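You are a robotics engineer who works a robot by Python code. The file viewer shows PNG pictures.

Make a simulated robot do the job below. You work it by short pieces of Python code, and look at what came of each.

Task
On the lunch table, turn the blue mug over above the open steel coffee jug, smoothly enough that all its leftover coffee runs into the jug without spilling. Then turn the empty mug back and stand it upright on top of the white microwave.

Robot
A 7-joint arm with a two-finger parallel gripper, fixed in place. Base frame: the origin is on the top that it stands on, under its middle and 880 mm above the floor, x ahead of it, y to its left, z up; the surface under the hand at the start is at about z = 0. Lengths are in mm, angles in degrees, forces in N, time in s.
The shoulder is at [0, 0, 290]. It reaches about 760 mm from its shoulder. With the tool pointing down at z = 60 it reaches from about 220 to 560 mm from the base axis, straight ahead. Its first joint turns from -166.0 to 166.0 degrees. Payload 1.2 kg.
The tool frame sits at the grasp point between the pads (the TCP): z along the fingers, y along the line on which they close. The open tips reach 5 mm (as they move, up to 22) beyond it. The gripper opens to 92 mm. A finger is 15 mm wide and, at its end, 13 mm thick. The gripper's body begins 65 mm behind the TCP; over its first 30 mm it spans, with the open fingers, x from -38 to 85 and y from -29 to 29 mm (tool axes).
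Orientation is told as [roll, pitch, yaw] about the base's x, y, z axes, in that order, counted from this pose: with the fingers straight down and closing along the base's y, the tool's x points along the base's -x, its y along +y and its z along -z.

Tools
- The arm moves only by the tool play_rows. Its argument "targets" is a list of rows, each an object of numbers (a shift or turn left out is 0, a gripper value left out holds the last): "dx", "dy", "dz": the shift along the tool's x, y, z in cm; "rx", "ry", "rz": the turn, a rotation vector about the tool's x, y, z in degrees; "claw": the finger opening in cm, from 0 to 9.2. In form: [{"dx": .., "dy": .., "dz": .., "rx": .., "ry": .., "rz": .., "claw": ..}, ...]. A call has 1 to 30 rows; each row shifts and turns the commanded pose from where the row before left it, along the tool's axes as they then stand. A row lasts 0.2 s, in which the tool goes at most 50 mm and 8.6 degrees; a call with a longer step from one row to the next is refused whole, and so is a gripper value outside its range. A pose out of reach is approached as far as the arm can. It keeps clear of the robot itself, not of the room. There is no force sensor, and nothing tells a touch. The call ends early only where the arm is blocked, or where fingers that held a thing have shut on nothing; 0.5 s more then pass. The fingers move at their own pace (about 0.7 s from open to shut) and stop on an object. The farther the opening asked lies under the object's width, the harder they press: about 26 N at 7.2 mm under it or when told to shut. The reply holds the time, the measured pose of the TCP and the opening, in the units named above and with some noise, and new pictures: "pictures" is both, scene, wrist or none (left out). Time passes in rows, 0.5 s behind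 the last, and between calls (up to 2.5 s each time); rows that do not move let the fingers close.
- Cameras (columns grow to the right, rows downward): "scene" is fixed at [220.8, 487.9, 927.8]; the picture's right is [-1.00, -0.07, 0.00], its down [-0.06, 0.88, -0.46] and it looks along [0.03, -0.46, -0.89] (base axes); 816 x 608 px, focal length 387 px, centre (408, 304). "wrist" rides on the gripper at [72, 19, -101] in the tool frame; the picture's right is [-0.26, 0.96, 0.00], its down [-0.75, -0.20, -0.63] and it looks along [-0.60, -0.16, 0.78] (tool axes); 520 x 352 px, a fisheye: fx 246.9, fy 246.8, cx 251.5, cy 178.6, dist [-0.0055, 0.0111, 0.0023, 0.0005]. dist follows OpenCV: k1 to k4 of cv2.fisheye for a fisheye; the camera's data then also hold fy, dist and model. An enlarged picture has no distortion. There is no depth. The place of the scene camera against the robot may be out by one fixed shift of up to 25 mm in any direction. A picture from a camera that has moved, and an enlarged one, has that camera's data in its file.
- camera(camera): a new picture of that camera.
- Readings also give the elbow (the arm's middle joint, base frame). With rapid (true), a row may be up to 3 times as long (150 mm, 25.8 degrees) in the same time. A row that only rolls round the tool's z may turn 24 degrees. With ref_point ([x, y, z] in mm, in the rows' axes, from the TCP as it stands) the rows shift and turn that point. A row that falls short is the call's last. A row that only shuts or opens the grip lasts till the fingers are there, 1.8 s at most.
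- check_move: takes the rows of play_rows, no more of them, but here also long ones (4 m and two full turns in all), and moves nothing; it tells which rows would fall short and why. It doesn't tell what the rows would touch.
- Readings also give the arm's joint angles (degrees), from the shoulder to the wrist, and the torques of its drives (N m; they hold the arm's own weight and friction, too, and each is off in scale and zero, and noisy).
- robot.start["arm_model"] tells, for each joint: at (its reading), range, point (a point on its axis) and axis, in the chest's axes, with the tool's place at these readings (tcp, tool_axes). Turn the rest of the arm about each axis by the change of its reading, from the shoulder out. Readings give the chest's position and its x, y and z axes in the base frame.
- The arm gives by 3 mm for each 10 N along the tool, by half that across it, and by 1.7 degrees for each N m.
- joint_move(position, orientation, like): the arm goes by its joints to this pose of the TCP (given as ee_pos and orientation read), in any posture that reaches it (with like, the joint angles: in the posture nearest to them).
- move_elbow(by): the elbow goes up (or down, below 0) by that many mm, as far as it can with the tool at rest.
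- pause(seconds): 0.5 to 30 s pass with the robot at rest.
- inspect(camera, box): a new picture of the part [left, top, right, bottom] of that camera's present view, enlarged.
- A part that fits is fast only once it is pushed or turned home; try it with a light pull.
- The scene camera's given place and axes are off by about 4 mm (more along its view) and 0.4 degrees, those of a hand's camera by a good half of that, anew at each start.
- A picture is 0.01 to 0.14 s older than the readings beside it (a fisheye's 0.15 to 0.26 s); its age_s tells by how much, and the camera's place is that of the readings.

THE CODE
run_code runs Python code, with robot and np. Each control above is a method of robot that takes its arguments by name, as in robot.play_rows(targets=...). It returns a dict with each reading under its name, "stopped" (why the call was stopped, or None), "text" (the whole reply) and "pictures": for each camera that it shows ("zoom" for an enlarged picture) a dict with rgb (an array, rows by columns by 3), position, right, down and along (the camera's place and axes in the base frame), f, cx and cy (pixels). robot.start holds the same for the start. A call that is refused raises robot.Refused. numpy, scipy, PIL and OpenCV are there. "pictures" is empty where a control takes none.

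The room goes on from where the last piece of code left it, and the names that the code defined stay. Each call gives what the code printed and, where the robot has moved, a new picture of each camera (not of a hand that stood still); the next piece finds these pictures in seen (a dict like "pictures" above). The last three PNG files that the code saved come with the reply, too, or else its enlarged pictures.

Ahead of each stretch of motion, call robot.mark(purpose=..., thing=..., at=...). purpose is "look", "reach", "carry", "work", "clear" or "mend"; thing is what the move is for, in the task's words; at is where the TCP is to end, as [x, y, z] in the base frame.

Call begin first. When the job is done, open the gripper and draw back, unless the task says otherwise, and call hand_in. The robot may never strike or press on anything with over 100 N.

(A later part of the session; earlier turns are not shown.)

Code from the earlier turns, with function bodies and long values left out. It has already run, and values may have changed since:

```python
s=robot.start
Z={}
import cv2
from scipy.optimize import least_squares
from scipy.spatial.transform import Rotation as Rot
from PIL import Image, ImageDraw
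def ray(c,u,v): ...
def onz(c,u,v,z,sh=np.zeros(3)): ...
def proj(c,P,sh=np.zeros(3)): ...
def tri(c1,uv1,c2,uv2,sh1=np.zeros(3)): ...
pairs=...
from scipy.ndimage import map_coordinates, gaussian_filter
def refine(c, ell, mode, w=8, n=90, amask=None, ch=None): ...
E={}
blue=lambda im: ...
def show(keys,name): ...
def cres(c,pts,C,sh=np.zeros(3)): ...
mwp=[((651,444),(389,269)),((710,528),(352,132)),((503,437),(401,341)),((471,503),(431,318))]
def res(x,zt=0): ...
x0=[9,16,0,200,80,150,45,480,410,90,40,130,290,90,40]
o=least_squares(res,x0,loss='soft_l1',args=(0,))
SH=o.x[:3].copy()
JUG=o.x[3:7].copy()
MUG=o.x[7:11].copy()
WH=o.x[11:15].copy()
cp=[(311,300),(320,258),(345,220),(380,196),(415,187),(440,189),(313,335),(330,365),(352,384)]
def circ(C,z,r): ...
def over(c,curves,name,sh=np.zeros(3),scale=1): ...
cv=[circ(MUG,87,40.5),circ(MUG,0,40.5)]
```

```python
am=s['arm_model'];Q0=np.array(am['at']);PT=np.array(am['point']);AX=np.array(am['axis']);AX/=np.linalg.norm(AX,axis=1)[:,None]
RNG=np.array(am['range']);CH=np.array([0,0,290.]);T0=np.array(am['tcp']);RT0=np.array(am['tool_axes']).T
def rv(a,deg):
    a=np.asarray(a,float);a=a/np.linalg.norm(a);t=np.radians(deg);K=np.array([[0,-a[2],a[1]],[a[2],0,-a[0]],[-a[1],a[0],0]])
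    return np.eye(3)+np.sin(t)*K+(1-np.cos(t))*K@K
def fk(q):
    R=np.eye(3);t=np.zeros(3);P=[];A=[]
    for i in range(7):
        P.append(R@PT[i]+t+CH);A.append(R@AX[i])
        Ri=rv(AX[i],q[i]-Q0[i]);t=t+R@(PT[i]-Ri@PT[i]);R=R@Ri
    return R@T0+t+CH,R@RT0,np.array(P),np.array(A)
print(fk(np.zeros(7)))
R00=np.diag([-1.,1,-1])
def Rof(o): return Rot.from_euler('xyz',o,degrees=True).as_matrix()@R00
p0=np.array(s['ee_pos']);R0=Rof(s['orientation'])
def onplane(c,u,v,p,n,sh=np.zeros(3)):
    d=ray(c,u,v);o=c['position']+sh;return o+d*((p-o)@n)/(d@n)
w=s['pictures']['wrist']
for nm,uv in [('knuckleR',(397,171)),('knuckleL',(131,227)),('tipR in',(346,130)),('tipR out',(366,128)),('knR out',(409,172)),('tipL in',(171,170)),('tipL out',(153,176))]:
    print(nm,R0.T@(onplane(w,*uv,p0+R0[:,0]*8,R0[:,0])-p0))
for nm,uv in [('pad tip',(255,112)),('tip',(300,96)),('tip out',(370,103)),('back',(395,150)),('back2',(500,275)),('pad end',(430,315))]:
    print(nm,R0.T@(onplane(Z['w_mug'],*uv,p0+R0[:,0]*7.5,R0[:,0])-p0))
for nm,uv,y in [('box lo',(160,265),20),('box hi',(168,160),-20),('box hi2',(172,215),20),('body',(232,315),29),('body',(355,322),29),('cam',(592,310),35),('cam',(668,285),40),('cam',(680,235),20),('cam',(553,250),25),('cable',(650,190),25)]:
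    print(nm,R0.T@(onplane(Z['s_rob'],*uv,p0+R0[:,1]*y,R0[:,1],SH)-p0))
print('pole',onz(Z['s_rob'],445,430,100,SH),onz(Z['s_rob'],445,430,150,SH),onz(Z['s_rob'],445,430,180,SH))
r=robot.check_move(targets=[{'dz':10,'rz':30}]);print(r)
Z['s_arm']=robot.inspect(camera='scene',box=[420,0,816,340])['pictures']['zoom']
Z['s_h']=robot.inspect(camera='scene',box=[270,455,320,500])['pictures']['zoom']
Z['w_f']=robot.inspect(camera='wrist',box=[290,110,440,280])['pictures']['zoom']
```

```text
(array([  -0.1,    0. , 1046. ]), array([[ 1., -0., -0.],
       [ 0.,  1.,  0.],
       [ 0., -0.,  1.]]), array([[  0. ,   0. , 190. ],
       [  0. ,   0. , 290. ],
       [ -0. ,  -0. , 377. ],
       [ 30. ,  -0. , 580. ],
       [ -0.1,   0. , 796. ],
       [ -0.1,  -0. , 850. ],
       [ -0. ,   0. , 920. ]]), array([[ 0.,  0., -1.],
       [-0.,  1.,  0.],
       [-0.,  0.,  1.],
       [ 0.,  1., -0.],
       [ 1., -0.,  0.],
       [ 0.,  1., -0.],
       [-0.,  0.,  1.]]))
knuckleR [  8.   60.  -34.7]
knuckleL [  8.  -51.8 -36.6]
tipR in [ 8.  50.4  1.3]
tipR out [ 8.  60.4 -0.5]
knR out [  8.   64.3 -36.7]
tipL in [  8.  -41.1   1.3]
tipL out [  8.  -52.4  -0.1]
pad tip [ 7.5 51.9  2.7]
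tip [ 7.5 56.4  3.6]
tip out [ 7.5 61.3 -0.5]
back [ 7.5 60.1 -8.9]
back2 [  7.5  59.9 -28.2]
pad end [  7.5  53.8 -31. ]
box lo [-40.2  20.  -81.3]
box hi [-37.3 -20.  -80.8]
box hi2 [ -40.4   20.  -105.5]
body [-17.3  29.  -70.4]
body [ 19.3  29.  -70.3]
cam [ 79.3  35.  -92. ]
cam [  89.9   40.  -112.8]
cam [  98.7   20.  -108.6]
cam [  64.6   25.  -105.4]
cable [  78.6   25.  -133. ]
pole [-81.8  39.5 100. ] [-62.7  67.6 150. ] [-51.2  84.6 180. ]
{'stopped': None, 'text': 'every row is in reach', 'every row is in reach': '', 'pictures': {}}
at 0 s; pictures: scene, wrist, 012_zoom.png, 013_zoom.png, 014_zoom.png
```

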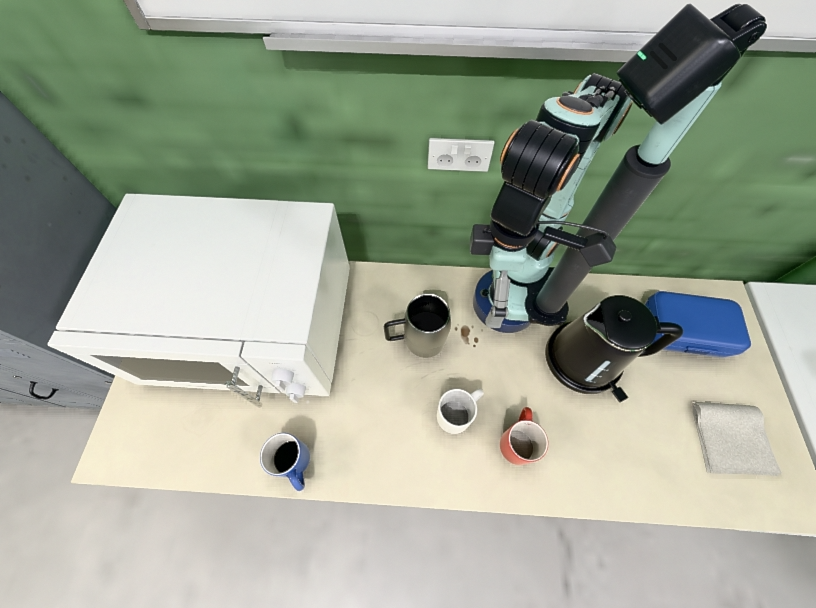

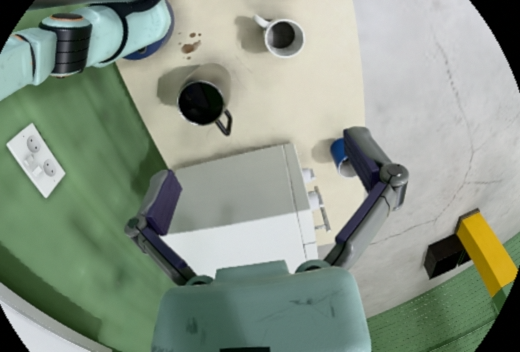

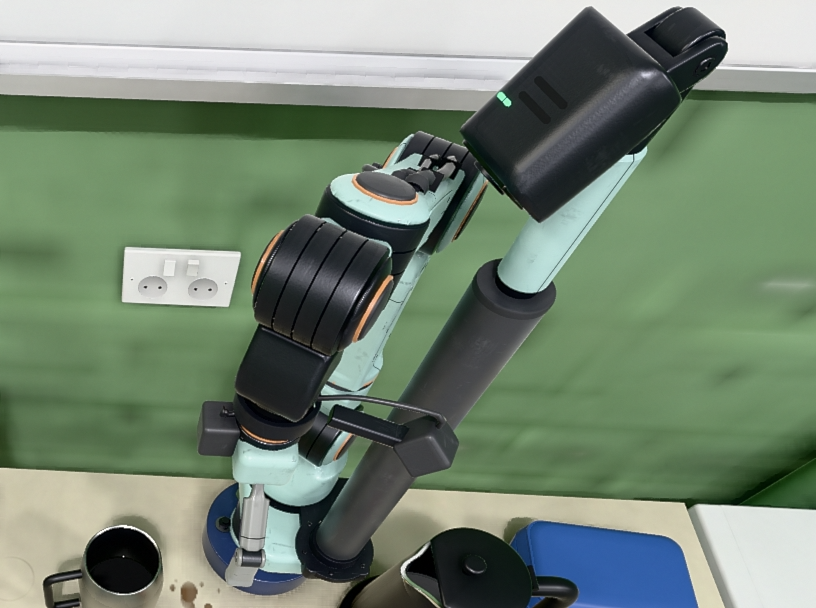

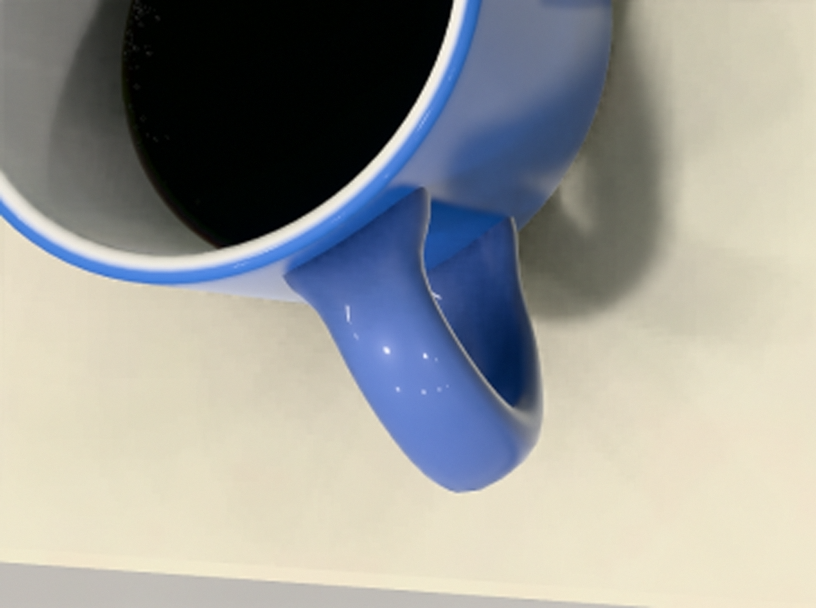

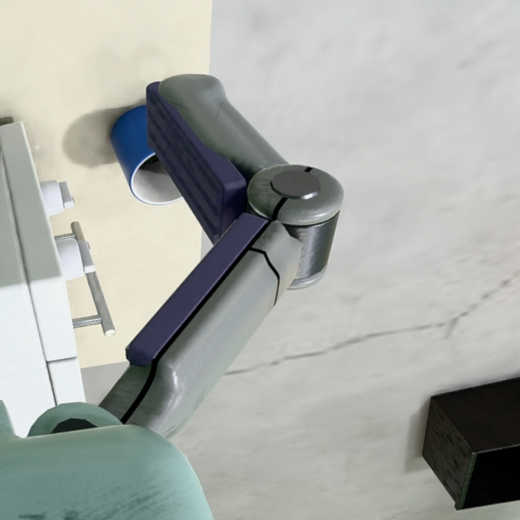

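```python
import time
def Rtool(phi,al,up=1):
    p,a=np.radians([phi,al]);z=np.array([np.cos(p)*np.cos(a),np.sin(p)*np.cos(a),-np.sin(a)])
    x=up*np.array([np.cos(p)*np.sin(a),np.sin(p)*np.sin(a),np.cos(a)]);return np.stack([x,np.cross(z,x),z],1)
def rlog(R):
    return Rot.from_matrix(R).as_rotvec()
MID=RNG.mean(1);HALF=(RNG[:,1]-RNG[:,0])/2
# analytic IK, redundancy = q7
def ik_all(p,R,q7s=np.arange(-172,173,4.)):
    out=[]
    W=p-196*R[:,2]-CH
    L1=np.hypot(30,290);L2=np.hypot(30,216)
    q6=np.radians(np.arange(-115,115.1,1.))
    for q7 in q7s:
        R6=R@rv([0,0,1],-q7)
        x5=np.outer(np.cos(q6),R6[:,0])+np.outer(np.sin(q6),R6[:,2]);z5=-np.outer(np.sin(q6),R6[:,0])+np.outer(np.cos(q6),R6[:,2]);y5=R6[:,1]
        P5=W-54*z5;d=np.linalg.norm(P5,axis=1)
        c=(d**2-L1**2-L2**2)/(2*L1*L2);ok=abs(c)<=1
        q4=np.arccos(np.clip(c,-1,1))+np.arctan2(30,290)+np.arctan2(30,216)
        # P5 in forearm frame
        fx=30*np.cos(q4)-290*np.sin(q4)-30;fz=30*np.sin(q4)+290*np.cos(q4)+216
        f=(P5*x5).sum(1)-fx
        for i in np.where((f[:-1]*f[1:]<0)&ok[:-1]&ok[1:])[0]:
            t=f[i]/(f[i]-f[i+1]);I=lambda a:a[i]*(1-t)+a[i+1]*t
            P=I(P5);sg=np.sign(I(fz))
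            q5=np.arctan2(sg*P@y5,sg*P@I(z5))
            R5=np.stack([I(x5),y5,I(z5)],1);R3=R5@rv([1,0,0],-np.degrees(q5))@rv([0,1,0],-np.degrees(I(q4)))
            b=np.arccos(np.clip(R3[2,2],-1,1));a=np.arctan2(R3[1,2],R3[0,2]);g=np.arctan2(R3[2,1],-R3[2,0])
            for (a_,b_,g_) in ((a,b,g),(a+np.pi,-b,g+np.pi)):
                q=np.degrees([-a_,b_,g_,I(q4),q5,I(q6),0]);q[6]=q7;q=(q+180)%360-180
                if (q>=RNG[:,0]).all() and (q<=RNG[:,1]).all(): out.append(q)
    return np.array(out)
def margin(q): return (HALF-abs(q-MID)).min(-1)
for up,al in ((1,20),(1,30),(-1,40)):
    Rg=Rtool(42,al,up);pg=np.array([488,416,48.])
    S=ik_all(pg,Rg,np.arange(-172,173,8.));print(up,al)
    for q in S:
        if q[1]>0:
            f=fk(q);print(q,'err %.1f'%np.linalg.norm(f[0]-pg),'elb',f[2][3],'j5',f[2][4],'j6',f[2][5])
```

```text
r 0.1 elb [269.4  44.  187.6] j5 [340.1 241.3 127.2] j6 [351.2 292.8 115. ]
[ -4.  105.3  74.8  71.6  -1.5 -35.2  92. ] err 0.1 elb [275.   48.4 206.1] j5 [341.4 242.2 131.2] j6 [351.1 292.8 115. ]
[ -5.5 100.9  68.3  71.6  -1.9 -35.3 100. ] err 0.1 elb [278.7  54.9 224.4] j5 [342.4 243.5 135.3] j6 [351.1 292.8 115. ]
[ -7.4  96.7  61.8  71.6  -2.2 -35.5 108. ] err 0.1 elb [280.5  63.3 242.1] j5 [342.9 245.2 139.3] j6 [351.1 292.8 115. ]
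[ -9.8  92.8  55.3  71.6  -2.6 -35.8 116. ] err 0.1 elb [280.4  73.5 259. ] j5 [343.1 247.3 143.1] j6 [351.1 292.8 115. ]
[-12.6  89.1  48.5  71.6  -2.8 -36.  124. ] err 0.0 elb [278.4  85.3 274.6] j5 [342.8 249.8 146.7] j6 [351.2 292.8 115. ]
[-15.8  85.9  41.7  71.5  -3.  -36.3 132. ] err 0.1 elb [274.4  98.4 288.6] j5 [342.1 252.7 150.1] j6 [351.2 292.8 115. ]
[-19.4  83.   34.6  71.5  -3.2 -36.6 140. ] err 0.0 elb [268.7 112.6 300.8] j5 [341.  255.8 153.1] j6 [351.2 292.8 115. ]
[-23.3  80.6  27.4  71.5  -3.3 -36.9 148. ] err 0.0 elb [261.3 127.5 311. ] j5 [339.5 259.2 155.7] j6 [351.2 292.8 115. ]
[-27.5  78.8  20.1  71.5  -3.3 -37.2 156. ] err 0.0 elb [252.5 142.9 318.9] j5 [337.6 262.7 157.8] j6 [351.2 292.8 115. ]
[-31.9  77.4  12.6  71.5  -3.2 -37.5 164. ] err 0.0 elb [242.3 158.4 324.5] j5 [335.3 266.4 159.4] j6 [351.2 292.8 115. ]
[-36.4  76.7   5.   71.5  -3.1 -37.8 172. ] err 0.0 elb [231.  173.8 327.6] j5 [332.8 270.1 160.5] j6 [351.2 292.8 115. ]
1 30
[ -46.1   73.9  -11.8   70.    -5.5  -23.8 -172. ] err 0.0 elb [203.3 202.3 342.3] j5 [336.1 283.3 189.4] j6 [361.9 302.4 146. ]
[ -51.    75.2  -21.    69.9   -7.9  -24.5 -164. ] err 0.1 elb [189.3 216.7 337. ] j5 [334.1 285.8 189.3] j6 [361.9 302.4 146. ]
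[ -55.6   77.2  -30.    69.8  -10.2  -25.5 -156. ] err 0.1 elb [175.4 229.6 328.7] j5 [332.1 288.3 188.8] j6 [361.9 302.4 146. ]
[ -59.8   79.9  -38.6   69.7  -12.3  -26.7 -148. ] err 0.1 elb [162.  240.8 317.8] j5 [329.9 290.9 188. ] j6 [362.  302.4 146. ]
[ -63.5   83.1  -46.9   69.6  -14.2  -28.1 -140. ] err 0.1 elb [149.3 250.  304.6] j5 [327.5 293.5 186.7] j6 [362.  302.4 146. ]
[ -66.7   86.7  -54.8   69.5  -15.8  -29.7 -132. ] err 0.1 elb [137.6 257.  289.4] j5 [325.1 296.  185. ] j6 [362.  302.4 146. ]
[ -69.3   90.7  -62.4   69.4  -17.1  -31.4 -124. ] err 0.1 elb [127.3 261.7 272.8] j5 [322.5 298.3 182.7] j6 [362.  302.4 146. ]
[ -71.4   94.8  -69.6   69.3  -18.   -33.2 -116. ] err 0.1 elb [118.4 264.1 255.1] j5 [319.9 300.4 179.8] j6 [362.  302.4 146. ]
[ -73.    99.2  -76.6   69.2  -18.6  -35.1 -108. ] err 0.1 elb [111.2 264.2 236.8] j5 [317.3 302.  176.4] j6 [362.  302.4 146. ]
[ -74.1  103.6  -83.4   69.2  -18.9  -37.  -100. ] err 0.1 elb [105.6 262.2 218.4] j5 [314.8 303.1 172.5] j6 [362.  302.4 146. ]
[-74.7 108.  -90.1  69.2 -18.7 -38.8 -92. ] err 0.1 elb [101.8 258.  200.3] j5 [312.6 303.6 168.1] j6 [362.  302.4 146. ]
[-74.7 112.4 -96.6  69.3 -18.2 -40.6 -84. ] err 0.1 elb [ 99.7 252.1 182.7] j5 [310.8 303.4 163.3] j6 [362.  302.4 146.1]
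[ -74.3  116.6 -103.2   69.3  -17.4  -42.3  -76. ] err 0.1 elb [ 99.3 244.5 166.1] j5 [309.4 302.6 158.4] j6 [362.  302.5 146.1]
[ -5.5 115.8 102.2  69.2  18.8 -38.4  76. ] err 0.1 elb [259.8  54.2 169.4] j5 [353.5 251.  160.2] j6 [361.9 302.5 146. ]
[ -5.  111.4  95.2  69.2  18.9 -36.5  84. ] err 0.1 elb [267.4  53.5 186.9] j5 [354.1 252.4 164.9] j6 [361.9 302.5 146. ]
[ -5.2 106.8  88.2  69.2  18.5 -34.7  92. ] err 0.1 elb [273.5  54.9 205.3] j5 [354.3 254.2 169.2] j6 [361.9 302.4 146. ]
[ -5.9 102.2  81.1  69.3  17.9 -32.8 100. ] err 0.1 elb [277.9  58.4 224.2] j5 [353.9 256.4 173.2] j6 [361.9 302.4 146. ]
[ -7.1  97.7  73.9  69.4  16.8 -31.  108. ] err 0.0 elb [280.5  64.2 243.1] j5 [353.  258.8 176.7] j6 [361.9 302.4 146. ]
[ -8.9  93.2  66.5  69.5  15.5 -29.3 116. ] err 0.1 elb [281.1  72.1 261.7] j5 [351.8 261.4 179.7] j6 [361.9 302.4 146. ]
[-11.3  89.   58.9  69.6  13.8 -27.8 124. ] err 0.0 elb [279.6  82.1 279.4] j5 [350.3 264.  182.2] j6 [361.9 302.4 146. ]
[-14.2  85.1  51.   69.7  11.9 -26.4 132. ] err 0.0 elb [275.9  93.9 295.8] j5 [348.7 266.5 184.2] j6 [361.9 302.4 146. ]
[-17.6  81.6  42.8  69.8   9.7 -25.3 140. ] err 0.0 elb [270.3 107.4 310.5] j5 [346.9 269.  185.8] j6 [361.9 302.4 146. ]
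[-21.6  78.6  34.3  69.9   7.4 -24.4 148. ] err 0.0 elb [262.7 122.1 322.9] j5 [345.1 271.5 187. ] j6 [361.9 302.4 146. ]
[-26.   76.2  25.4  70.    4.9 -23.7 156. ] err 0.0 elb [253.3 137.9 332.7] j5 [343.3 273.9 188. ] j6 [361.9 302.4 146. ]
[-30.8  74.5  16.3  70.1   2.3 -23.3 164. ] err 0.0 elb [242.4 154.2 339.8] j5 [341.5 276.2 188.6] j6 [361.9 302.4 146. ]
[-35.8  73.5   7.   70.1  -0.3 -23.2 172. ] err 0.0 elb [230.2 170.6 343.8] j5 [339.7 278.5 189.1] j6 [361.9 302.4 146. ]
-1 40
[ -12.5  117.1  120.1   61.4   35.4  -43.3 -108. ] err 0.1 elb [253.2  82.5 171.4] j5 [372.2 264.3 190.5] j6 [376.4 315.6 174. ]
[ -11.1  113.1  112.2   61.2   36.3  -39.6 -100. ] err 0.1 elb [260.7  79.5 186.6] j5 [372.6 266.4 196.3] j6 [376.4 315.5 174. ]
[-10.3 108.9 104.2  61.2  36.5 -35.6 -92. ] err 0.1 elb [267.2  78.  203.1] j5 [371.9 269.2 201.5] j6 [376.4 315.5 174. ]
[-10.  104.4  96.   61.3  35.9 -31.5 -84. ] err 0.1 elb [272.2  78.2 220.7] j5 [370.4 272.4 206. ] j6 [376.4 315.5 174. ]
[-10.3  99.9  87.6  61.6  34.6 -27.4 -76. ] err 0.1 elb [275.6  80.4 239. ] j5 [368.1 275.6 209.5] j6 [376.4 315.5 174. ]
[-11.2  95.3  79.   62.   32.5 -23.4 -68. ] err 0.1 elb [277.1  84.7 257.5] j5 [365.4 278.8 212.1] j6 [376.4 315.5 174. ]
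[-12.6  90.9  70.3  62.5  29.9 -19.8 -60. ] err 0.1 elb [276.6  91.  275.6] j5 [362.5 281.7 213.7] j6 [376.4 315.5 174. ]
[-14.7  86.6  61.3  63.   26.6 -16.5 -52. ] err 0.1 elb [274.1  99.3 292.8] j5 [359.5 284.1 214.6] j6 [376.4 315.5 174. ]
[-17.4  82.7  52.2  63.5  22.9 -13.6 -44. ] err 0.1 elb [269.6 109.5 308.5] j5 [356.8 286.  214.8] j6 [376.4 315.5 174. ]
[-20.7  79.3  42.8  64.   18.8 -11.2 -36. ] err 0.1 elb [263.1 121.3 322.4] j5 [354.5 287.5 214.6] j6 [376.4 315.5 174. ]
[-24.5  76.4  33.2  64.4  14.3  -9.3 -28. ] err 0.0 elb [255.  134.4 333.8] j5 [352.5 288.5 214.2] j6 [376.5 315.5 174. ]
[-28.8  74.2  23.3  64.7   9.6  -8.  -20. ] err 0.0 elb [245.3 148.5 342.5] j5 [351.1 289.3 213.8] j6 [376.5 315.5 174. ]
[-33.5  72.7  13.3  64.9   4.7  -7.2 -12. ] err 0.0 elb [234.4 163.2 348.3] j5 [350.  289.9 213.5] j6 [376.5 315.5 174. ]
[-38.3  72.1   3.   65.   -0.2  -6.9  -4. ] err 0.0 elb [222.7 178.1 350.8] j5 [349.3 290.5 213.5] j6 [376.5 315.5 174. ]
[-43.2  72.2  -7.2  64.9  -5.2  -7.2   4. ] err 0.1 elb [210.4 192.7 350.2] j5 [348.9 291.4 213.7] j6 [376.5 315.5 174. ]
[-48.   73.2 -17.4  64.7 -10.1  -8.1  12. ] err 0.1 elb [197.9 206.6 346.3] j5 [348.5 292.5 214.1] j6 [376.5 315.5 174. ]
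[-52.6  75.  -27.4  64.4 -14.8  -9.5  20. ] err 0.1 elb [185.5 219.5 339.3] j5 [348.1 294.1 214.7] j6 [376.5 315.5 174. ]
[-56.7  77.5 -37.2  64.  -19.2 -11.4  28. ] err 0.1 elb [173.5 230.9 329.5] j5 [347.5 296.2 215.3] j6 [376.5 315.5 174. ]
[-60.3  80.6 -46.8  63.5 -23.3 -13.9  36. ] err 0.1 elb [162.4 240.6 317.1] j5 [346.5 298.8 215.7] j6 [376.5 315.5 174. ]
[-63.4  84.2 -56.1  63.  -27.  -16.8  44. ] err 0.1 elb [152.3 248.3 302.5] j5 [345.1 301.9 215.8] j6 [376.5 315.5 174. ]
[-65.9  88.3 -65.1  62.4 -30.2 -20.1  52. ] err 0.1 elb [143.6 253.7 286.2] j5 [343.3 305.4 215.4] j6 [376.5 315.5 174. ]
[-67.7  92.6 -73.9  62.  -32.8 -23.8  60. ] err 0.1 elb [136.3 256.8 268.8] j5 [340.9 309.  214.1] j6 [376.5 315.5 174. ]
[-69.   97.  -82.5  61.6 -34.7 -27.8  68. ] err 0.1 elb [130.7 257.6 250.7] j5 [338.2 312.4 211.9] j6 [376.5 315.5 174. ]
[-69.7 101.5 -90.8  61.3 -36.  -31.8  76. ] err 0.1 elb [126.6 256.2 232.5] j5 [335.1 315.5 208.8] j6 [376.5 315.5 174. ]
[-69.9 106.  -98.9  61.2 -36.5 -35.9  84. ] err 0.1 elb [124.2 252.8 214.7] j5 [332.1 318.  204.6] j6 [376.5 315.6 174. ]
[ -69.5  110.3 -106.7   61.3  -36.3  -39.9   92. ] err 0.1 elb [123.3 247.5 197.7] j5 [329.1 319.5 199.7] j6 [376.5 315.6 174. ]
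[ -68.6  114.3 -114.2   61.5  -35.3  -43.7  100. ] err 0.1 elb [123.8 240.8 181.9] j5 [326.6 320.  194.1] j6 [376.6 315.6 174. ]
at 0 s; pictures: none, as the robot has not moved
```

```python
# hand spheres in tool frame (x,y,z,r)
def hand_spheres(wd=80):
    h=wd/2;S=[]
    for sg in (1,-1):
        S+=[(0,sg*(h+6),2,9),(0,sg*(h+6),-14,9),(0,sg*(h+10),-31,12),(0,sg*(h/2+15),-50,13)]
    S+=[(0,15,-85,24),(0,-15,-85,24),(0,0,-115,34),(0,0,-150,34),(0,0,-196,42),(-28,10,-93,19),(-28,-10,-93,19),(80,21,-110,27),(48,12,-118,14)]
    return np.array(S,float)
HS=hand_spheres()
def dbox(P,lo,hi):
    d=np.maximum(np.array(lo)-P,P-np.array(hi));return np.linalg.norm(np.maximum(d,0),axis=1)+np.minimum(d.max(1),0)
def dcyl(P,c,r,h):
    d=np.stack([np.hypot(P[:,0]-c[0],P[:,1]-c[1])-r,P[:,2]-h],1);return np.linalg.norm(np.maximum(d,0),axis=1)+np.minimum(d.max(1),0)
sc=s['pictures']['scene']
RED=onz(sc,528,441,88,SH);KET=onz(sc,626,320,220,SH);print(RED,KET,onz(sc,585,357,15,SH))
OBS={'table':lambda P:P[:,2],'wall':lambda P:P[:,1]+105,'mw':lambda P:dbox(P,[425,-85,0],[890,279,261]),'knob':lambda P:dbox(P,[455,279,40],[580,322,225]),
 'jug':lambda P:dcyl(P,JUG,52,146),'jugh':lambda P:dbox(P,[250,118,25],[308,146,122]),'white':lambda P:dcyl(P,WH,45,90),'red':lambda P:dcyl(P,RED,45,95),'kettle':lambda P:dcyl(P,KET,90,240),'pole':lambda P:dcyl(P,[-105,5],40,800)}
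def arm_spheres(q):
    p,R,P,A=fk(q);S=[]
    for t in np.linspace(.4,1,4): S.append([*(P[1]+(P[3]-P[1])*t),45])
    for t in np.linspace(.25,1,4): S.append([*(P[3]+(P[4]-P[3])*t),40])
    return np.array(S)
def clear(S,base=False):
    d={k:(f(S[:,:3])-S[:,3]).min() for k,f in OBS.items()}
    if base: d['base']=(dcyl(S[:,:3],[0,0],75,345)-S[:,3]).min()
    k=min(d,key=d.get);return d[k],k
def hand_w(p,R,H=None):
    H=HS if H is None else H
    return np.c_[H[:,:3]@R.T+p,H[:,3]]
ZG=48;HM=88
def pour_pose(th,psi,brel,al,up,back=12,zl=None,zg=ZG):
    # mug frame: tool azimuth 0 ; lip at azimuth brel
    Rm=rv([0,0,1],psi)@rv([0,1,0],th)@rv([0,0,1],-brel)
    lipm=np.array([40*np.cos(np.radians(brel)),40*np.sin(np.radians(brel)),HM-zg])
    if zl is None: zl=np.interp(th,[40,65,90,180],[215,185,170,168])
    lip=np.array([JUG[0]-back*np.cos(np.radians(psi)),JUG[1]-back*np.sin(np.radians(psi)),zl])
    return lip-Rm@lipm,Rm@Rtool(0,al,up)
def best(p,R):
    S=ik_all(p,R,np.arange(-168,169,12.))
    if len(S)==0: return -9
    S=S[(S[:,0]<40)&(S[:,0]>-150)]
    m=-9
    for q in S[np.argsort(-margin(S))] if len(S) else []:
        if clear(arm_spheres(q))[0]>10: m=margin(q);break
    if clear(hand_w(p,R)[8:],True)[0]<5: return -8
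    return m
t0=time.time()
for up,al in ((1,25),(-1,40)):
    for brel in (0,-45,-90):
        print('up',up,'al',al,'brel',brel)
        for psi in range(-180,180,30):
            v=[best(*pour_pose(th,psi,brel,al,up)) for th in (50,80,110,135,160)]
            if sum(x>0 for x in v)>=3: print('   psi',psi,np.round(v))
print(time.time()-t0)
```

```text
[ -7.3 362.   88. ] [-180.2  142.   220. ] [-182.1  144.5   15. ]
up 1 al 25 brel 0
   psi 0 [-9.  8. 30. 14. -9.]
   psi 60 [-9.  8. 30. 15. -9.]
   psi 90 [-9.  9. 22. 33. 23.]
   psi 120 [16. 10. 11. 17. 25.]
up 1 al 25 brel -45
   psi -180 [41. 26. 12. -9. -9.]
   psi 90 [30. 33. 17.  4. -9.]
   psi 120 [32. 38. 32. 23. 13.]
   psi 150 [35. 34. 28. 28. 32.]
up 1 al 25 brel -90
   psi -180 [36. 34. 33. 22. -8.]
   psi 120 [14. 11.  3. -9. -9.]
   psi 150 [32. 31. 23. 15. -8.]
up -1 al 40 brel 0
   psi 60 [-9. 17. 27.  8. -9.]
   psi 90 [-9. 13. 27. 31. 16.]
   psi 120 [13.  9. 12. 20. -9.]
up -1 al 40 brel -45
   psi 60 [18. 31.  8. -9. -9.]
   psi 90 [28. 33. 16.  3. -9.]
   psi 120 [34. 32. 36. 26. 12.]
   psi 150 [28. 25. 22. 25. -9.]
up -1 al 40 brel -90
   psi 120 [28. 23. 13. -8. -9.]
   psi 150 [28. 16. 16. -8. -8.]
2.4723470211029053
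at 0 s; pictures: none, as the robot has not moved
```

```python
def desc(R):
    z=R[:,2];return 'az %.0f dn %.0f'%(np.degrees(np.arctan2(z[1],z[0])),-np.degrees(np.arcsin(z[2])))
for up,al,brel,psi in ((1,25,-45,150),(1,25,-30,130),(1,25,-15,110),(-1,40,-30,115)):
    print(up,al,brel,psi)
    for th in (0,30,50,80,110,135,160,180):
        p,R=pour_pose(th,psi,brel,al,up);S=ik_all(p,R)
        S=[q for q in S if -150<q[0]<40 and clear(arm_spheres(q))[0]>10]
        if not S: print(th,'none',desc(R));continue
        S=np.array(S);q=S[margin(S).argmax()]
        print(th,p,desc(R),q,'q7 rng',S[:,6].min(),S[:,6].max(),'j6',fk(q)[2][5],'%.0f %s'%clear(hand_w(p,R),True))
for up,al in ((1,25),):
    for brel in (20,45,90):
        print('up',up,'al',al,'brel',brel)
        for psi in range(-180,180,20):
            v=[best(*pour_pose(th,psi,brel,al,up)) for th in (50,80,110,135,160)]
            if sum(x>0 for x in v)>=3: print('   psi',psi,np.round(v))
```

```text
1 25 -45 150
0 [252.5  88.6 175. ] az -165 dn 25 [-13.9  52.3   5.7  87.5   1.1 105.2   4. ] q7 rng -28.0 4.0 j6 [424.2 134.5 257.8] -41 mw
30 [265.2  81.3 200.4] az -148 dn 43 [-35.2  39.2 -18.1  96.1   1.5  91.7  12. ] q7 rng -84.0 112.0 j6 [386.4 156.3 334.9] 28 jug
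50 [266.7  80.4 207.9] az -128 dn 50 [-63.1  45.1 -60.1 100.9 -47.9  79.1  52. ] q7 rng -28.0 72.0 j6 [344.6 180.5 357.4] 27 jug
80 [258.   85.4 208.4] az -95 dn 45 [-91.2  65.2 -90.2 112.4 -49.7  63.3  60. ] q7 rng 8.0 68.0 j6 [269.2 224.1 346.5] 22 jug
110 [238.6  96.6 220.8] az -76 dn 27 [-84.8  40.4 -30.8 118.4  55.1  58.7  40. ] q7 rng 36.0 84.0 j6 [196.9 265.8 310.6] 35 jug
135 [217.9 108.6 225.6] az -70 dn 9 [-101.5   57.8  -42.2  118.7   53.9   63.2   56. ] q7 rng 52.0 84.0 j6 [153.1 291.1 255.9] 36 jug
160 [197.2 120.5 219.7] az -71 dn -10 [-112.7   82.5  -52.4  114.7   47.9   73.8   68. ] q7 rng 56.0 76.0 j6 [133.3 302.5 184.9] 24 jug
180 none az -75 dn -25
1 25 -30 130
0 none az 160 dn 25
30 [250.3  63.5 200.4] az 174 dn 49 [ -5.2  33.3  -4.7 103.9 -46.   80.7  72. ] q7 rng 16.0 92.0 j6 [377.4  50.3 348.9] 33 jug
50 [251.4  62.2 207.9] az -162 dn 61 [ 11.8  29.5  42.7 109.6  46.3  72.1  24. ] q7 rng 12.0 84.0 j6 [342.2  92.1 379. ] 36 jug
80 [245.   69.9 208.4] az -108 dn 58 [-85.8  55.7 -91.6 117.2 -54.6  60.2  80. ] q7 rng 36.0 84.0 j6 [277.9 169.  374.3] 32 jug
110 [230.6  87.1 220.8] az -84 dn 36 [-104.    74.5  -97.6  119.7  -46.8   62.2   92. ] q7 rng 52.0 100.0 j6 [214.9 244.1 337.1] 44 jug
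135 [215.2 105.4 225.6] az -78 dn 15 [-101.    56.6  -48.5  116.8   45.    69.3   68. ] q7 rng 56.0 116.0 j6 [175.8 290.7 275.8] 44 jug
160 [199.8 123.7 219.7] az -77 dn -7 [-109.7   83.8  -56.4  110.3   46.9   79.8   68. ] q7 rng 52.0 84.0 j6 [156.8 313.3 194.6] 30 jug
180 none az -80 dn -25
1 25 -15 110
0 none az 125 dn 25
30 none az 133 dn 53
50 [230.9  50.4 207.9] az 154 dn 70 [-50.6  21.4 -63.  125.  -45.3  57.   84. ] q7 rng 72.0 88.0 j6 [290.2  22.  392.6] 47 jug
80 [227.5  59.8 208.4] az -112 dn 69 [-88.8  49.5 -98.4 127.  -52.6  53.5  96. ] q7 rng 72.0 100.0 j6 [253.1 124.1 391.8] 44 jug
110 [219.8  80.8 220.8] az -89 dn 43 [-102.6   71.7 -100.9  122.   -52.8   61.3  112. ] q7 rng 72.0 116.0 j6 [216.5 224.8 353.7] 54 jug
135 [211.6 103.3 225.6] az -84 dn 19 [-108.    85.6  -95.   114.5  -50.5   72.7  124. ] q7 rng 68.0 132.0 j6 [193.4 288.1 288.3] 50 jug
160 [203.4 125.8 219.7] az -84 dn -6 [-105.4   86.1  -58.9  105.3   52.3   85.7   64. ] q7 rng 44.0 156.0 j6 [181.9 319.7 200.6] 35 jug
180 [197.9 140.9 208. ] az -85 dn -25 [-106.2  105.7  -80.9   97.1  -60.3   99.   156. ] q7 rng -172.0 172.0 j6 [182.6 317.9 125.1] -7 white
-1 40 -30 115
0 none az 145 dn 40
30 [235.7  54.2 200.4] az 172 dn 63 [ -38.5   27.   -47.5  117.1  -48.7   65.  -108. ] q7 rng -132.0 -100.0 j6 [324.8  40.9 374.4] 33 jug
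50 [236.4  52.6 207.9] az -145 dn 67 [  25.8   29.2   65.   119.    55.8   61.1 -140. ] q7 rng -140.0 -96.0 j6 [299.   96.  388.5] 36 jug
80 [232.2  61.7 208.4] az -101 dn 50 [ -45.4   23.5   -2.7  120.7   48.5   61.2 -124. ] q7 rng -132.0 -84.0 j6 [257.4 185.4 358.4] 32 jug
110 [222.7  82.  220.8] az -90 dn 24 [ -85.2   46.6  -38.3  115.5   51.5   69.9 -120. ] q7 rng -128.0 -68.0 j6 [222.  261.3 300. ] 44 jug
135 [212.6 103.7 225.6] az -88 dn 1 [-100.1   76.5  -56.3  108.8   49.    81.9 -124. ] q7 rng -140.0 -48.0 j6 [204.2 299.5 228.5] 41 jug
160 [202.5 125.4 219.7] az -89 dn -22 [-101.9  103.1  -83.1   98.5  -68.6   98.6  -28. ] q7 rng -76.0 4.0 j6 [200.8 306.9 145.8] 17 jug
180 none az -95 dn -40
up 1 al 25 brel 20
   psi -60 [28. 24. 25. -9. -9.]
   psi -40 [19. 22. 31. -9. -8.]
   psi -20 [-9. 19. 32. 13. -9.]
   psi 0 [-9. 16. 28.  6. -9.]
   psi 20 [-9. 11. 28.  5. -9.]
   psi 60 [-9. -9. 24. 27. 13.]
   psi 80 [-9. -9. 16. 29. 31.]
   psi 100 [-9. -9.  7. 18. 28.]
up 1 al 25 brel 45
   psi -100 [38. 26. 10. -9. -8.]
   psi -80 [34. 36. 18. -9. -9.]
   psi -60 [32. 36. 22. -8. -8.]
   psi -40 [34. 32. 20. -8. -9.]
   psi -20 [25. 32. 15. -9. -9.]
   psi 0 [15. 26. 16. -9. -9.]
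   psi 20 [-9. 18. 26.  9.  0.]
   psi 40 [-9.  4. 21. 23. 15.]
   psi 60 [-9. -9. 16. 30. 29.]
up 1 al 25 brel 90
   psi 0 [20. 11.  6.  9. 13.]
   psi 20 [24. 28. 23. 17. -9.]
   psi 40 [11. 18. 16. 28. -9.]
at 0 s; pictures: none, as the robot has not moved
```

```python
from scipy.interpolate import PchipInterpolator as PC, CubicSpline
def jac(q):
    p,R,P,A=fk(q);return p,R,np.vstack([np.cross(A,p-P).T/200,A.T])
def track(q,poses,k=0.3):
    q=np.array(q,float);out=[]
    for p,R in poses:
        for it in range(12):
            pc,Rc,J=jac(q);e=np.r_[(p-pc)/200,rlog(R@Rc.T)]
            Ji=J.T@np.linalg.inv(J@J.T+1e-4*np.eye(6));u=(q-MID)/HALF
            dq=Ji@e-(np.eye(7)-Ji@J)@(k*u**5*(90/HALF))*(.2 if it<6 else 0)
            dq*=min(1,.15/abs(dq).max());q=np.clip(q+np.degrees(dq),RNG[:,0],RNG[:,1])
        out.append(np.r_[q,np.linalg.norm(fk(q)[0]-p)])
    return np.array(out)
def rows_from(p,R,poses,claw=None):
    rows=[]
    for i,(p2,R2) in enumerate(poses):
        d=R.T@(p2-p)/10;w=np.degrees(rlog(R.T@R2))
        r=dict(dx=d[0],dy=d[1],dz=d[2],rx=w[0],ry=w[1],rz=w[2]);r={k:round(float(v),4) for k,v in r.items()}
        if claw is not None and claw[i] is not None: r['claw']=float(claw[i])
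        rows.append(r);p,R=p2,R2
    return rows
def carry_path(pg,phi,al,pe,phe,n=30):
    K=np.array([[*pg,phi],[pg[0]-8,pg[1]-3,pg[2]+45,phi],[400,375,175,phi-22],[325,260,215,phi+(phe-phi)*.5],[*pe,phe]])
    f=PC([0,.1,.36,.68,1],K);return [(v[:3],Rtool(v[3],al)) for v in f(np.linspace(0,1,n))]
def zlip(th): return float(PC([0,30,50,65,90,120,180],[256,232,203,186,170,167,167])(th))
for al in (18,25):
  for brel,psi in ((-90,190),(-90,180),(-75,180),(-75,170),(-60,180),(-60,165),(-45,180)):
    pg=np.array([488,416,48.]);S=ik_all(pg,Rtool(42,al),[-150]);q=S[S[:,1]>0][0]
    pe,_=pour_pose(0,psi,brel,al,1,zl=zlip(0))
    P1=carry_path(pg,42,al,pe,psi-brel-360);ths=np.arange(0,161,5);P2=[pour_pose(t,psi,brel,al,1,zl=zlip(t)) for t in ths]
    T=track(q,P1+P2)
    print(al,brel,psi,'carry m %.0f err %.1f'%(margin(T[:30,:7]).min(),T[:30,7].max()),'pour m',np.round(margin(T[30::4,:7])),'q0',T[30,:7].round(),'q150',T[60,:7].round(),'%.0f %s'%clear(np.vstack([arm_spheres(T[60,:7]),hand_w(*P2[30])])))
```

```text
18 -90 190 carry m 24 err 0.0 pour m [34. 32. 31. 30. 29. 27. 26. 25. 24.] q0 [-91.  60. -46. 105.  50.  71. -98.] q150 [-108.   84.  -48.  114.   59.   71.   45.] 10 jug
18 -90 180 carry m 24 err 0.0 pour m [34. 31. 30. 29. 27. 26. 25. 24. 22.] q0 [ -87.   64.  -50.  100.   50.   79. -100.] q150 [-106.   92.  -56.  108.   60.   81.   33.] 10 jug
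18 -75 180 carry m 19 err 0.0 pour m [19. 29. 27. 28. 27. 26. 25. 25. 24.] q0 [ -82.   73.  -60.   91.   47.   96. -104.] q150 [-107.   75.  -43.  116.   60.   67.   52.] 22 jug
18 -75 170 carry m 11 err 0.0 pour m [11. 20. 25. 25. 26. 25. 24. 24. 24.] q0 [ -78.   76.  -63.   88.   42.  104. -102.] q150 [-105.   81.  -50.  110.   60.   77.   42.] 22 jug
18 -60 180 carry m 4 err 0.0 pour m [ 5. 15. 23. 26. 27. 25. 23. 21. 22.] q0 [-76.  78. -66.  85.  37. 110. -99.] q150 [-107.   61.  -32.  126.   62.   54.   66.] 31 jug
18 -60 165 carry m 0 err 8.4 pour m [ 0.  8. 22. 25. 26. 24. 22. 22. 22.] q0 [-67.  74. -61.  83.  29. 115. -83.] q150 [-104.   68.  -41.  116.   62.   67.   55.] 31 jug
18 -45 180 carry m 0 err 14.1 pour m [ 0.  9. 28. 31. 31. 21. 14. 10. 12.] q0 [-66.  72. -58.  81.  24. 115. -75.] q150 [-102.   50.  -18.  137.   67.   41.   79.] 39 jug
25 -90 190 carry m 24 err 0.0 pour m [40. 37. 33. 30. 28. 28. 26. 24. 23.] q0 [-92.  55. -49. 107.  39.  70. -90.] q150 [-110.   89.  -47.  115.   60.   69.   45.] 0 jug
25 -90 180 carry m 24 err 0.0 pour m [38. 40. 36. 33. 30. 27. 25. 23. 17.] q0 [-87.  57. -50. 103.  39.  77. -90.] q150 [-108.   95.  -54.  109.   61.   78.   33.] -5 white
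25 -75 180 carry m 24 err 0.0 pour m [24. 35. 33. 32. 29. 27. 25. 24. 23.] q0 [-80.  62. -53.  94.  40.  91. -91.] q150 [-109.   79.  -43.  118.   60.   65.   52.] 12 jug
25 -75 170 carry m 17 err 0.0 pour m [17. 28. 30. 29. 27. 25. 24. 23. 23.] q0 [-75.  64. -54.  91.  40.  98. -90.] q150 [-107.   86.  -50.  111.   61.   75.   42.] 12 jug
25 -60 180 carry m 10 err 0.0 pour m [11. 24. 29. 30. 28. 23. 19. 19. 22.] q0 [-73.  67. -56.  87.  38. 104. -89.] q150 [-109.   66.  -32.  127.   62.   53.   68.] 22 jug
25 -60 165 carry m 2 err 0.0 pour m [ 3. 15. 25. 26. 25. 23. 21. 21. 22.] q0 [-65.  67. -55.  86.  37. 112. -83.] q150 [-106.   73.  -41.  117.   63.   66.   55.] 22 jug
25 -45 180 carry m 0 err 0.8 pour m [ 0. 16. 24. 30. 26. 17. 10.  9. 12.] q0 [-66.  68. -55.  83.  35. 115. -81.] q150 [-105.   56.  -19.  137.   68.   41.   82.] 30 jug
at 0 s; pictures: none, as the robot has not moved
```

```python
AL=20;PHI=42;BREL=-76;PSI=184
Rg=Rtool(PHI,AL);pg=np.array([488,415,48.]);ppre=pg-110*Rg[:,2]+[0,0,15]
S=ik_all(ppre,Rg,[-155,-145,-135]);S=S[S[:,1]>0];print(ppre,S)
qpre=S[1];qs=np.array(s['joint angles'])
for t in np.linspace(0,1,11):
    q=qs+(qpre-qs)*t;p,R,_,_=fk(q);u=(ppre-p0)/np.linalg.norm(ppre-p0)
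    print('%.1f'%t,p,desc(R),'dev %.0f'%np.linalg.norm(np.cross(p-p0,u)),'%.0f %s'%clear(np.vstack([arm_spheres(q),hand_w(p,R,hand_spheres(92))])))
PR=[(p0+(ppre-p0)*t,Rtool(60+(PHI-60)*t,90+(AL-90)*t)@rv([0,0,1],240*(1-t))) for t in np.linspace(0,1,8)[1:]]
pe,_=pour_pose(0,PSI,BREL,AL,1,zl=zlip(0))
P1=carry_path(pg,PHI,AL,pe,PSI-BREL-360,10);P2=[pour_pose(t,PSI,BREL,AL,1,zl=zlip(t)) for t in (20,40,60,80,100,120,135,150,160,170)]
print(len(PR),len(P1),robot.check_move(targets=rows_from(p0,R0,PR+P1+P2))['text'])
print('grasp clearance',{k:round(float((f(hand_w(pg,Rg,hand_spheres(92))[:,:3])-HS[:,3]).min())) for k,f in OBS.items()})
Z['w_fl']=robot.inspect(camera='wrist',box=[110,160,200,250])['pictures']['zoom']
Z['w_fr']=robot.inspect(camera='wrist',box=[330,115,420,205])['pictures']['zoom']
Z['w_palm']=robot.inspect(camera='wrist',box=[175,190,335,350])['pictures']['zoom']
```

```text
[411.2 345.8 100.6] [[ -66.1   64.2  -34.3  109.1   -7.2  -57.6 -155. ]
 [ -72.8   68.9  -43.   109.1   -7.   -58.1 -145. ]
 [ -78.4   74.3  -50.6  109.1   -6.5  -58.5 -135. ]]
0.0 [136.6 235.4 490.6] az -43 dn 90 dev 0 24 pole
0.1 [189.2 286.3 439.7] az 60 dn 84 dev 36 34 pole
0.2 [237.4 327.4 384.5] az 53 dn 78 dev 61 44 pole
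0.3 [280.8 357.5 327.8] az 47 dn 72 dev 75 53 pole
0.4 [318.9 376.7 272.5] az 42 dn 65 dev 78 62 pole
0.5 [351.5 385.6 221.7] az 38 dn 58 dev 72 69 pole
0.6 [378.1 385.9 178. ] az 35 dn 51 dev 60 53 mw
0.7 [398.1 379.6 143.5] az 34 dn 43 dev 45 19 mw
0.8 [410.8 369.3 119.2] az 35 dn 35 dev 28 1 mw
0.9 [415.5 357.4 105.2] az 37 dn 27 dev 13 5 mw
1.0 [411.3 345.8 100.6] az 42 dn 20 dev 0 -6 mw
7 10 would fall short: row 16, 17, 18, 19, 20, 21, 23, 24, 25, 26, 27 (row 16: the arm would meet the robot's body; short by 38.0 mm and 17.0 degrees; no clear posture reaches the last pose from here)
grasp clearance {'table': 34, 'wall': 355, 'mw': 25, 'knob': 1, 'jug': 134, 'jugh': 110, 'white': 131, 'red': 279, 'kettle': 420, 'pole': 457}
at 0 s; pictures: scene, wrist, 017_zoom.png, 018_zoom.png, 019_zoom.png
```

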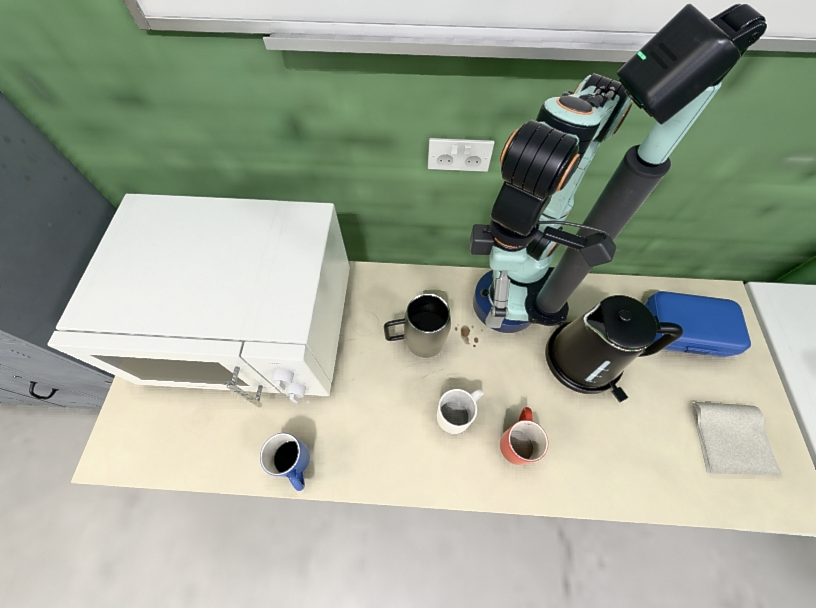

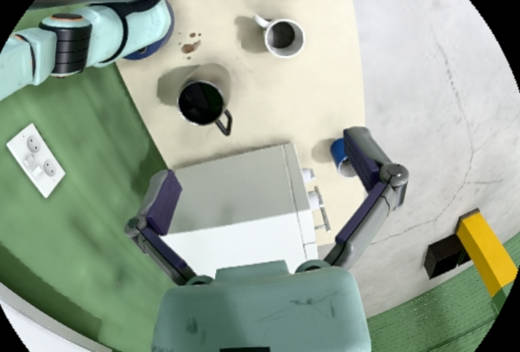

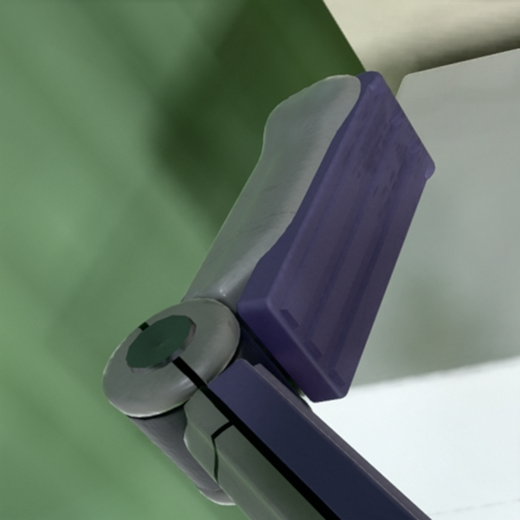

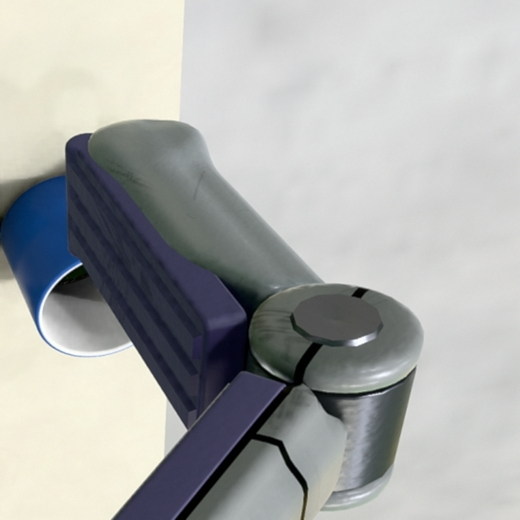

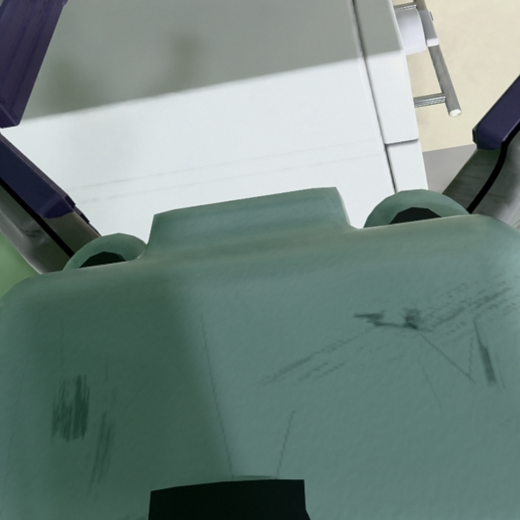

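```python
Z['s_base']=robot.inspect(camera='scene',box=[465,245,595,345])['pictures']['zoom']
Z['w_base']=robot.inspect(camera='wrist',box=[0,0,190,110])['pictures']['zoom']
Z['s_knob']=robot.inspect(camera='scene',box=[220,330,345,420])['pictures']['zoom']
for P in [(-25,70,300),(-25,70,200),(-70,5,200),(-70,5,400),(0,0,290),(0,0,30)]: print(P,proj(w,P))
```

```text
(-25, 70, 300) [[85.3  4.2]]
(-25, 70, 200) [[121.4   2. ]]
(-70, 5, 200) [[82.1 -2. ]]
(-70, 5, 400) [[-19.9  11.6]]
(0, 0, 290) [[61.  44.3]]
(0, 0, 30) [[134.6  24.2]]
at 0 s; pictures: 021_zoom.png, 022_zoom.png, 023_zoom.png
```

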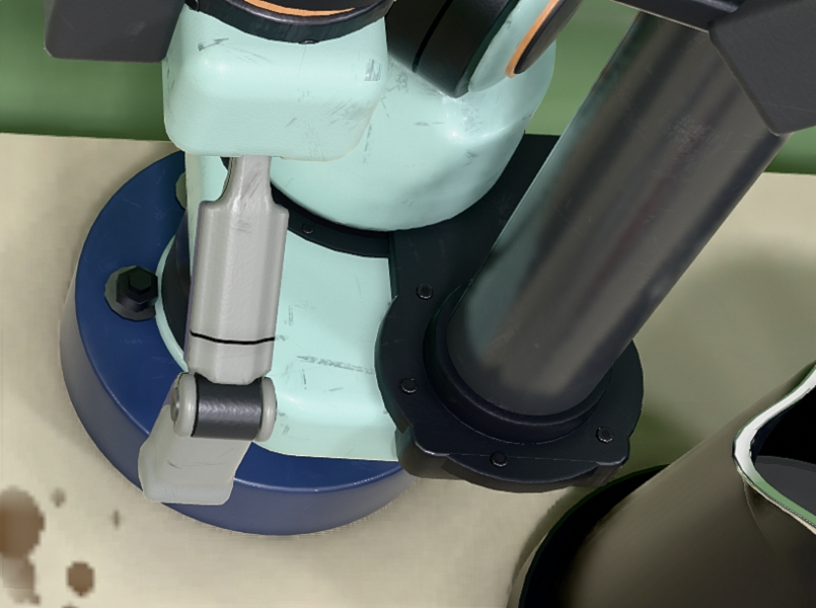

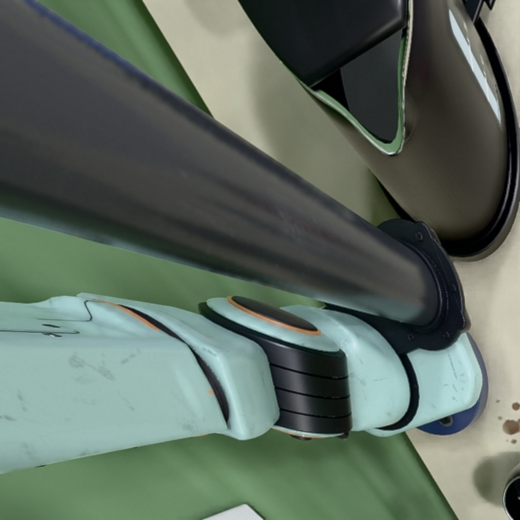

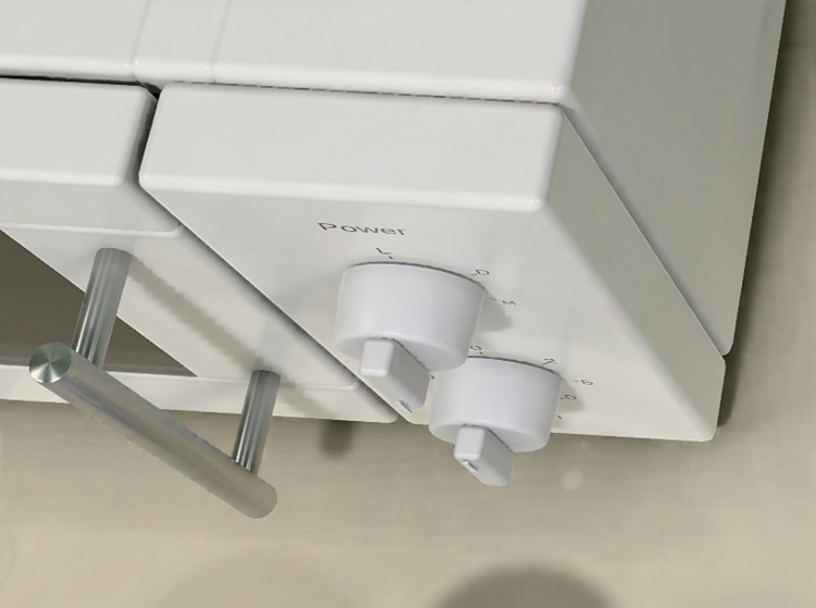

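```python
def vline(c,uv,sh=np.zeros(3)):
    d=ray(c,*uv)[:2];d/=np.linalg.norm(d);return (c['position']+sh)[:2],d
L=[vline(Z['s_base'],(560,140),SH),vline(Z['s_base'],(700,255),SH),vline(Z['w_base'],(200,110)),vline(Z['w_base'],(100,245))]
oo=least_squares(lambda x:[abs(d[0]*(x[1]-p[1])-d[1]*(x[0]-p[0]))-x[2] for p,d in L],[-70,60,30]);print('pole',oo.x,oo.fun);POLE=oo.x
print('spout',tri(Z['s_base'],(738,445),Z['w_base'],(397,152),SH))
for nm,uv,y in [('k1 top',(410,262),279),('k1 r',(482,285),279),('k1 l',(340,280),279),('k2 top',(500,358),279),('k2 r',(561,378),279),('k2 l',(438,375),279)]:
    print(nm,onplane(Z['s_knob'],*uv,np.array([0,y,0]),np.array([0,1,0]),SH))
for uv in [(374,372),(412,413),(466,455),(495,485)]: print(onplane(Z['s_knob'],*uv,np.array([480,0,0]),np.array([1,0,0]),SH))
# hand camera against symmetric finger features
def intool(c,p,R):
    d=dict(c);d['position']=R.T@(c['position']-p)
    for k in ('right','down','along'): d[k]=R.T@c[k]
    return d
cl,cr,cpm=[intool(Z[k],p0,R0) for k in ('w_fl','w_fr','w_palm')];print(cl['position'])
for nm,a,b in [('pad top tip',(379,73),(67,143)),('pad top rear',(272,307),(206,322)),('pad bot tip',(436,170),(69,250)),('pad bot rear',(346,398),(193,422))]:
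    da,db=ray(cl,*a),ray(cr,*b)
    t=np.linalg.lstsq(np.stack([-da,db],1),np.array([0,91.8,0]),rcond=None)[0]
    print(nm,cl['position']+t[0]*da,cl['position']+t[1]*db)
for nm,c1,a,c2,b,x in [('knuckle',cl,(160,343),cr,(338,318),11),('palm',cpm,(154,214),cpm,(336,187),11),('palm2',cpm,(150,491),cpm,(304,480),22)]:
    print(nm,onplane(c1,*a,np.array([x,0,0]),np.array([1,0,0])),onplane(c2,*b,np.array([x,0,0]),np.array([1,0,0])))
```

```text
pole [-40.4 100.7  26.4] [-0.6  0.5 -0.6  0.7]
spout (array([-89.7, 152. , 236.7]), np.float64(1.9187984295069667))
k1 top [480.1 279.  201.6]
k1 r [463.7 279.  183.2]
k1 l [507.8 279.  179. ]
k2 top [479.  279.  103.1]
k2 r [463.6 279.   83.1]
k2 l [506.8 279.   76.6]
[480.  314.2 210.7]
[480.  315.6 172.2]
[480.  313.6 114.2]
[480.  314.4  77.9]
[  69.6   20.1 -100.2]
pad top tip [  6.6 -42.1   3.8] [ 6.5 49.7  3.8]
pad top rear [  7.7 -41.5 -32.3] [  8.2  50.3 -31.8]
pad bot tip [ -8.5 -42.2   3.7] [-8.2 49.6  3.9]
pad bot rear [ -5.8 -41.5 -32.2] [ -4.4  50.3 -30.8]
knuckle [ 11.  -48.  -37.7] [ 11.   57.5 -37.4]
palm [ 11.   -6.5 -63.4] [ 11.   13.6 -63.5]
palm2 [ 22.    0.6 -89.7] [ 22.   10.7 -89.7]
at 0 s; pictures: none, as the robot has not moved
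```

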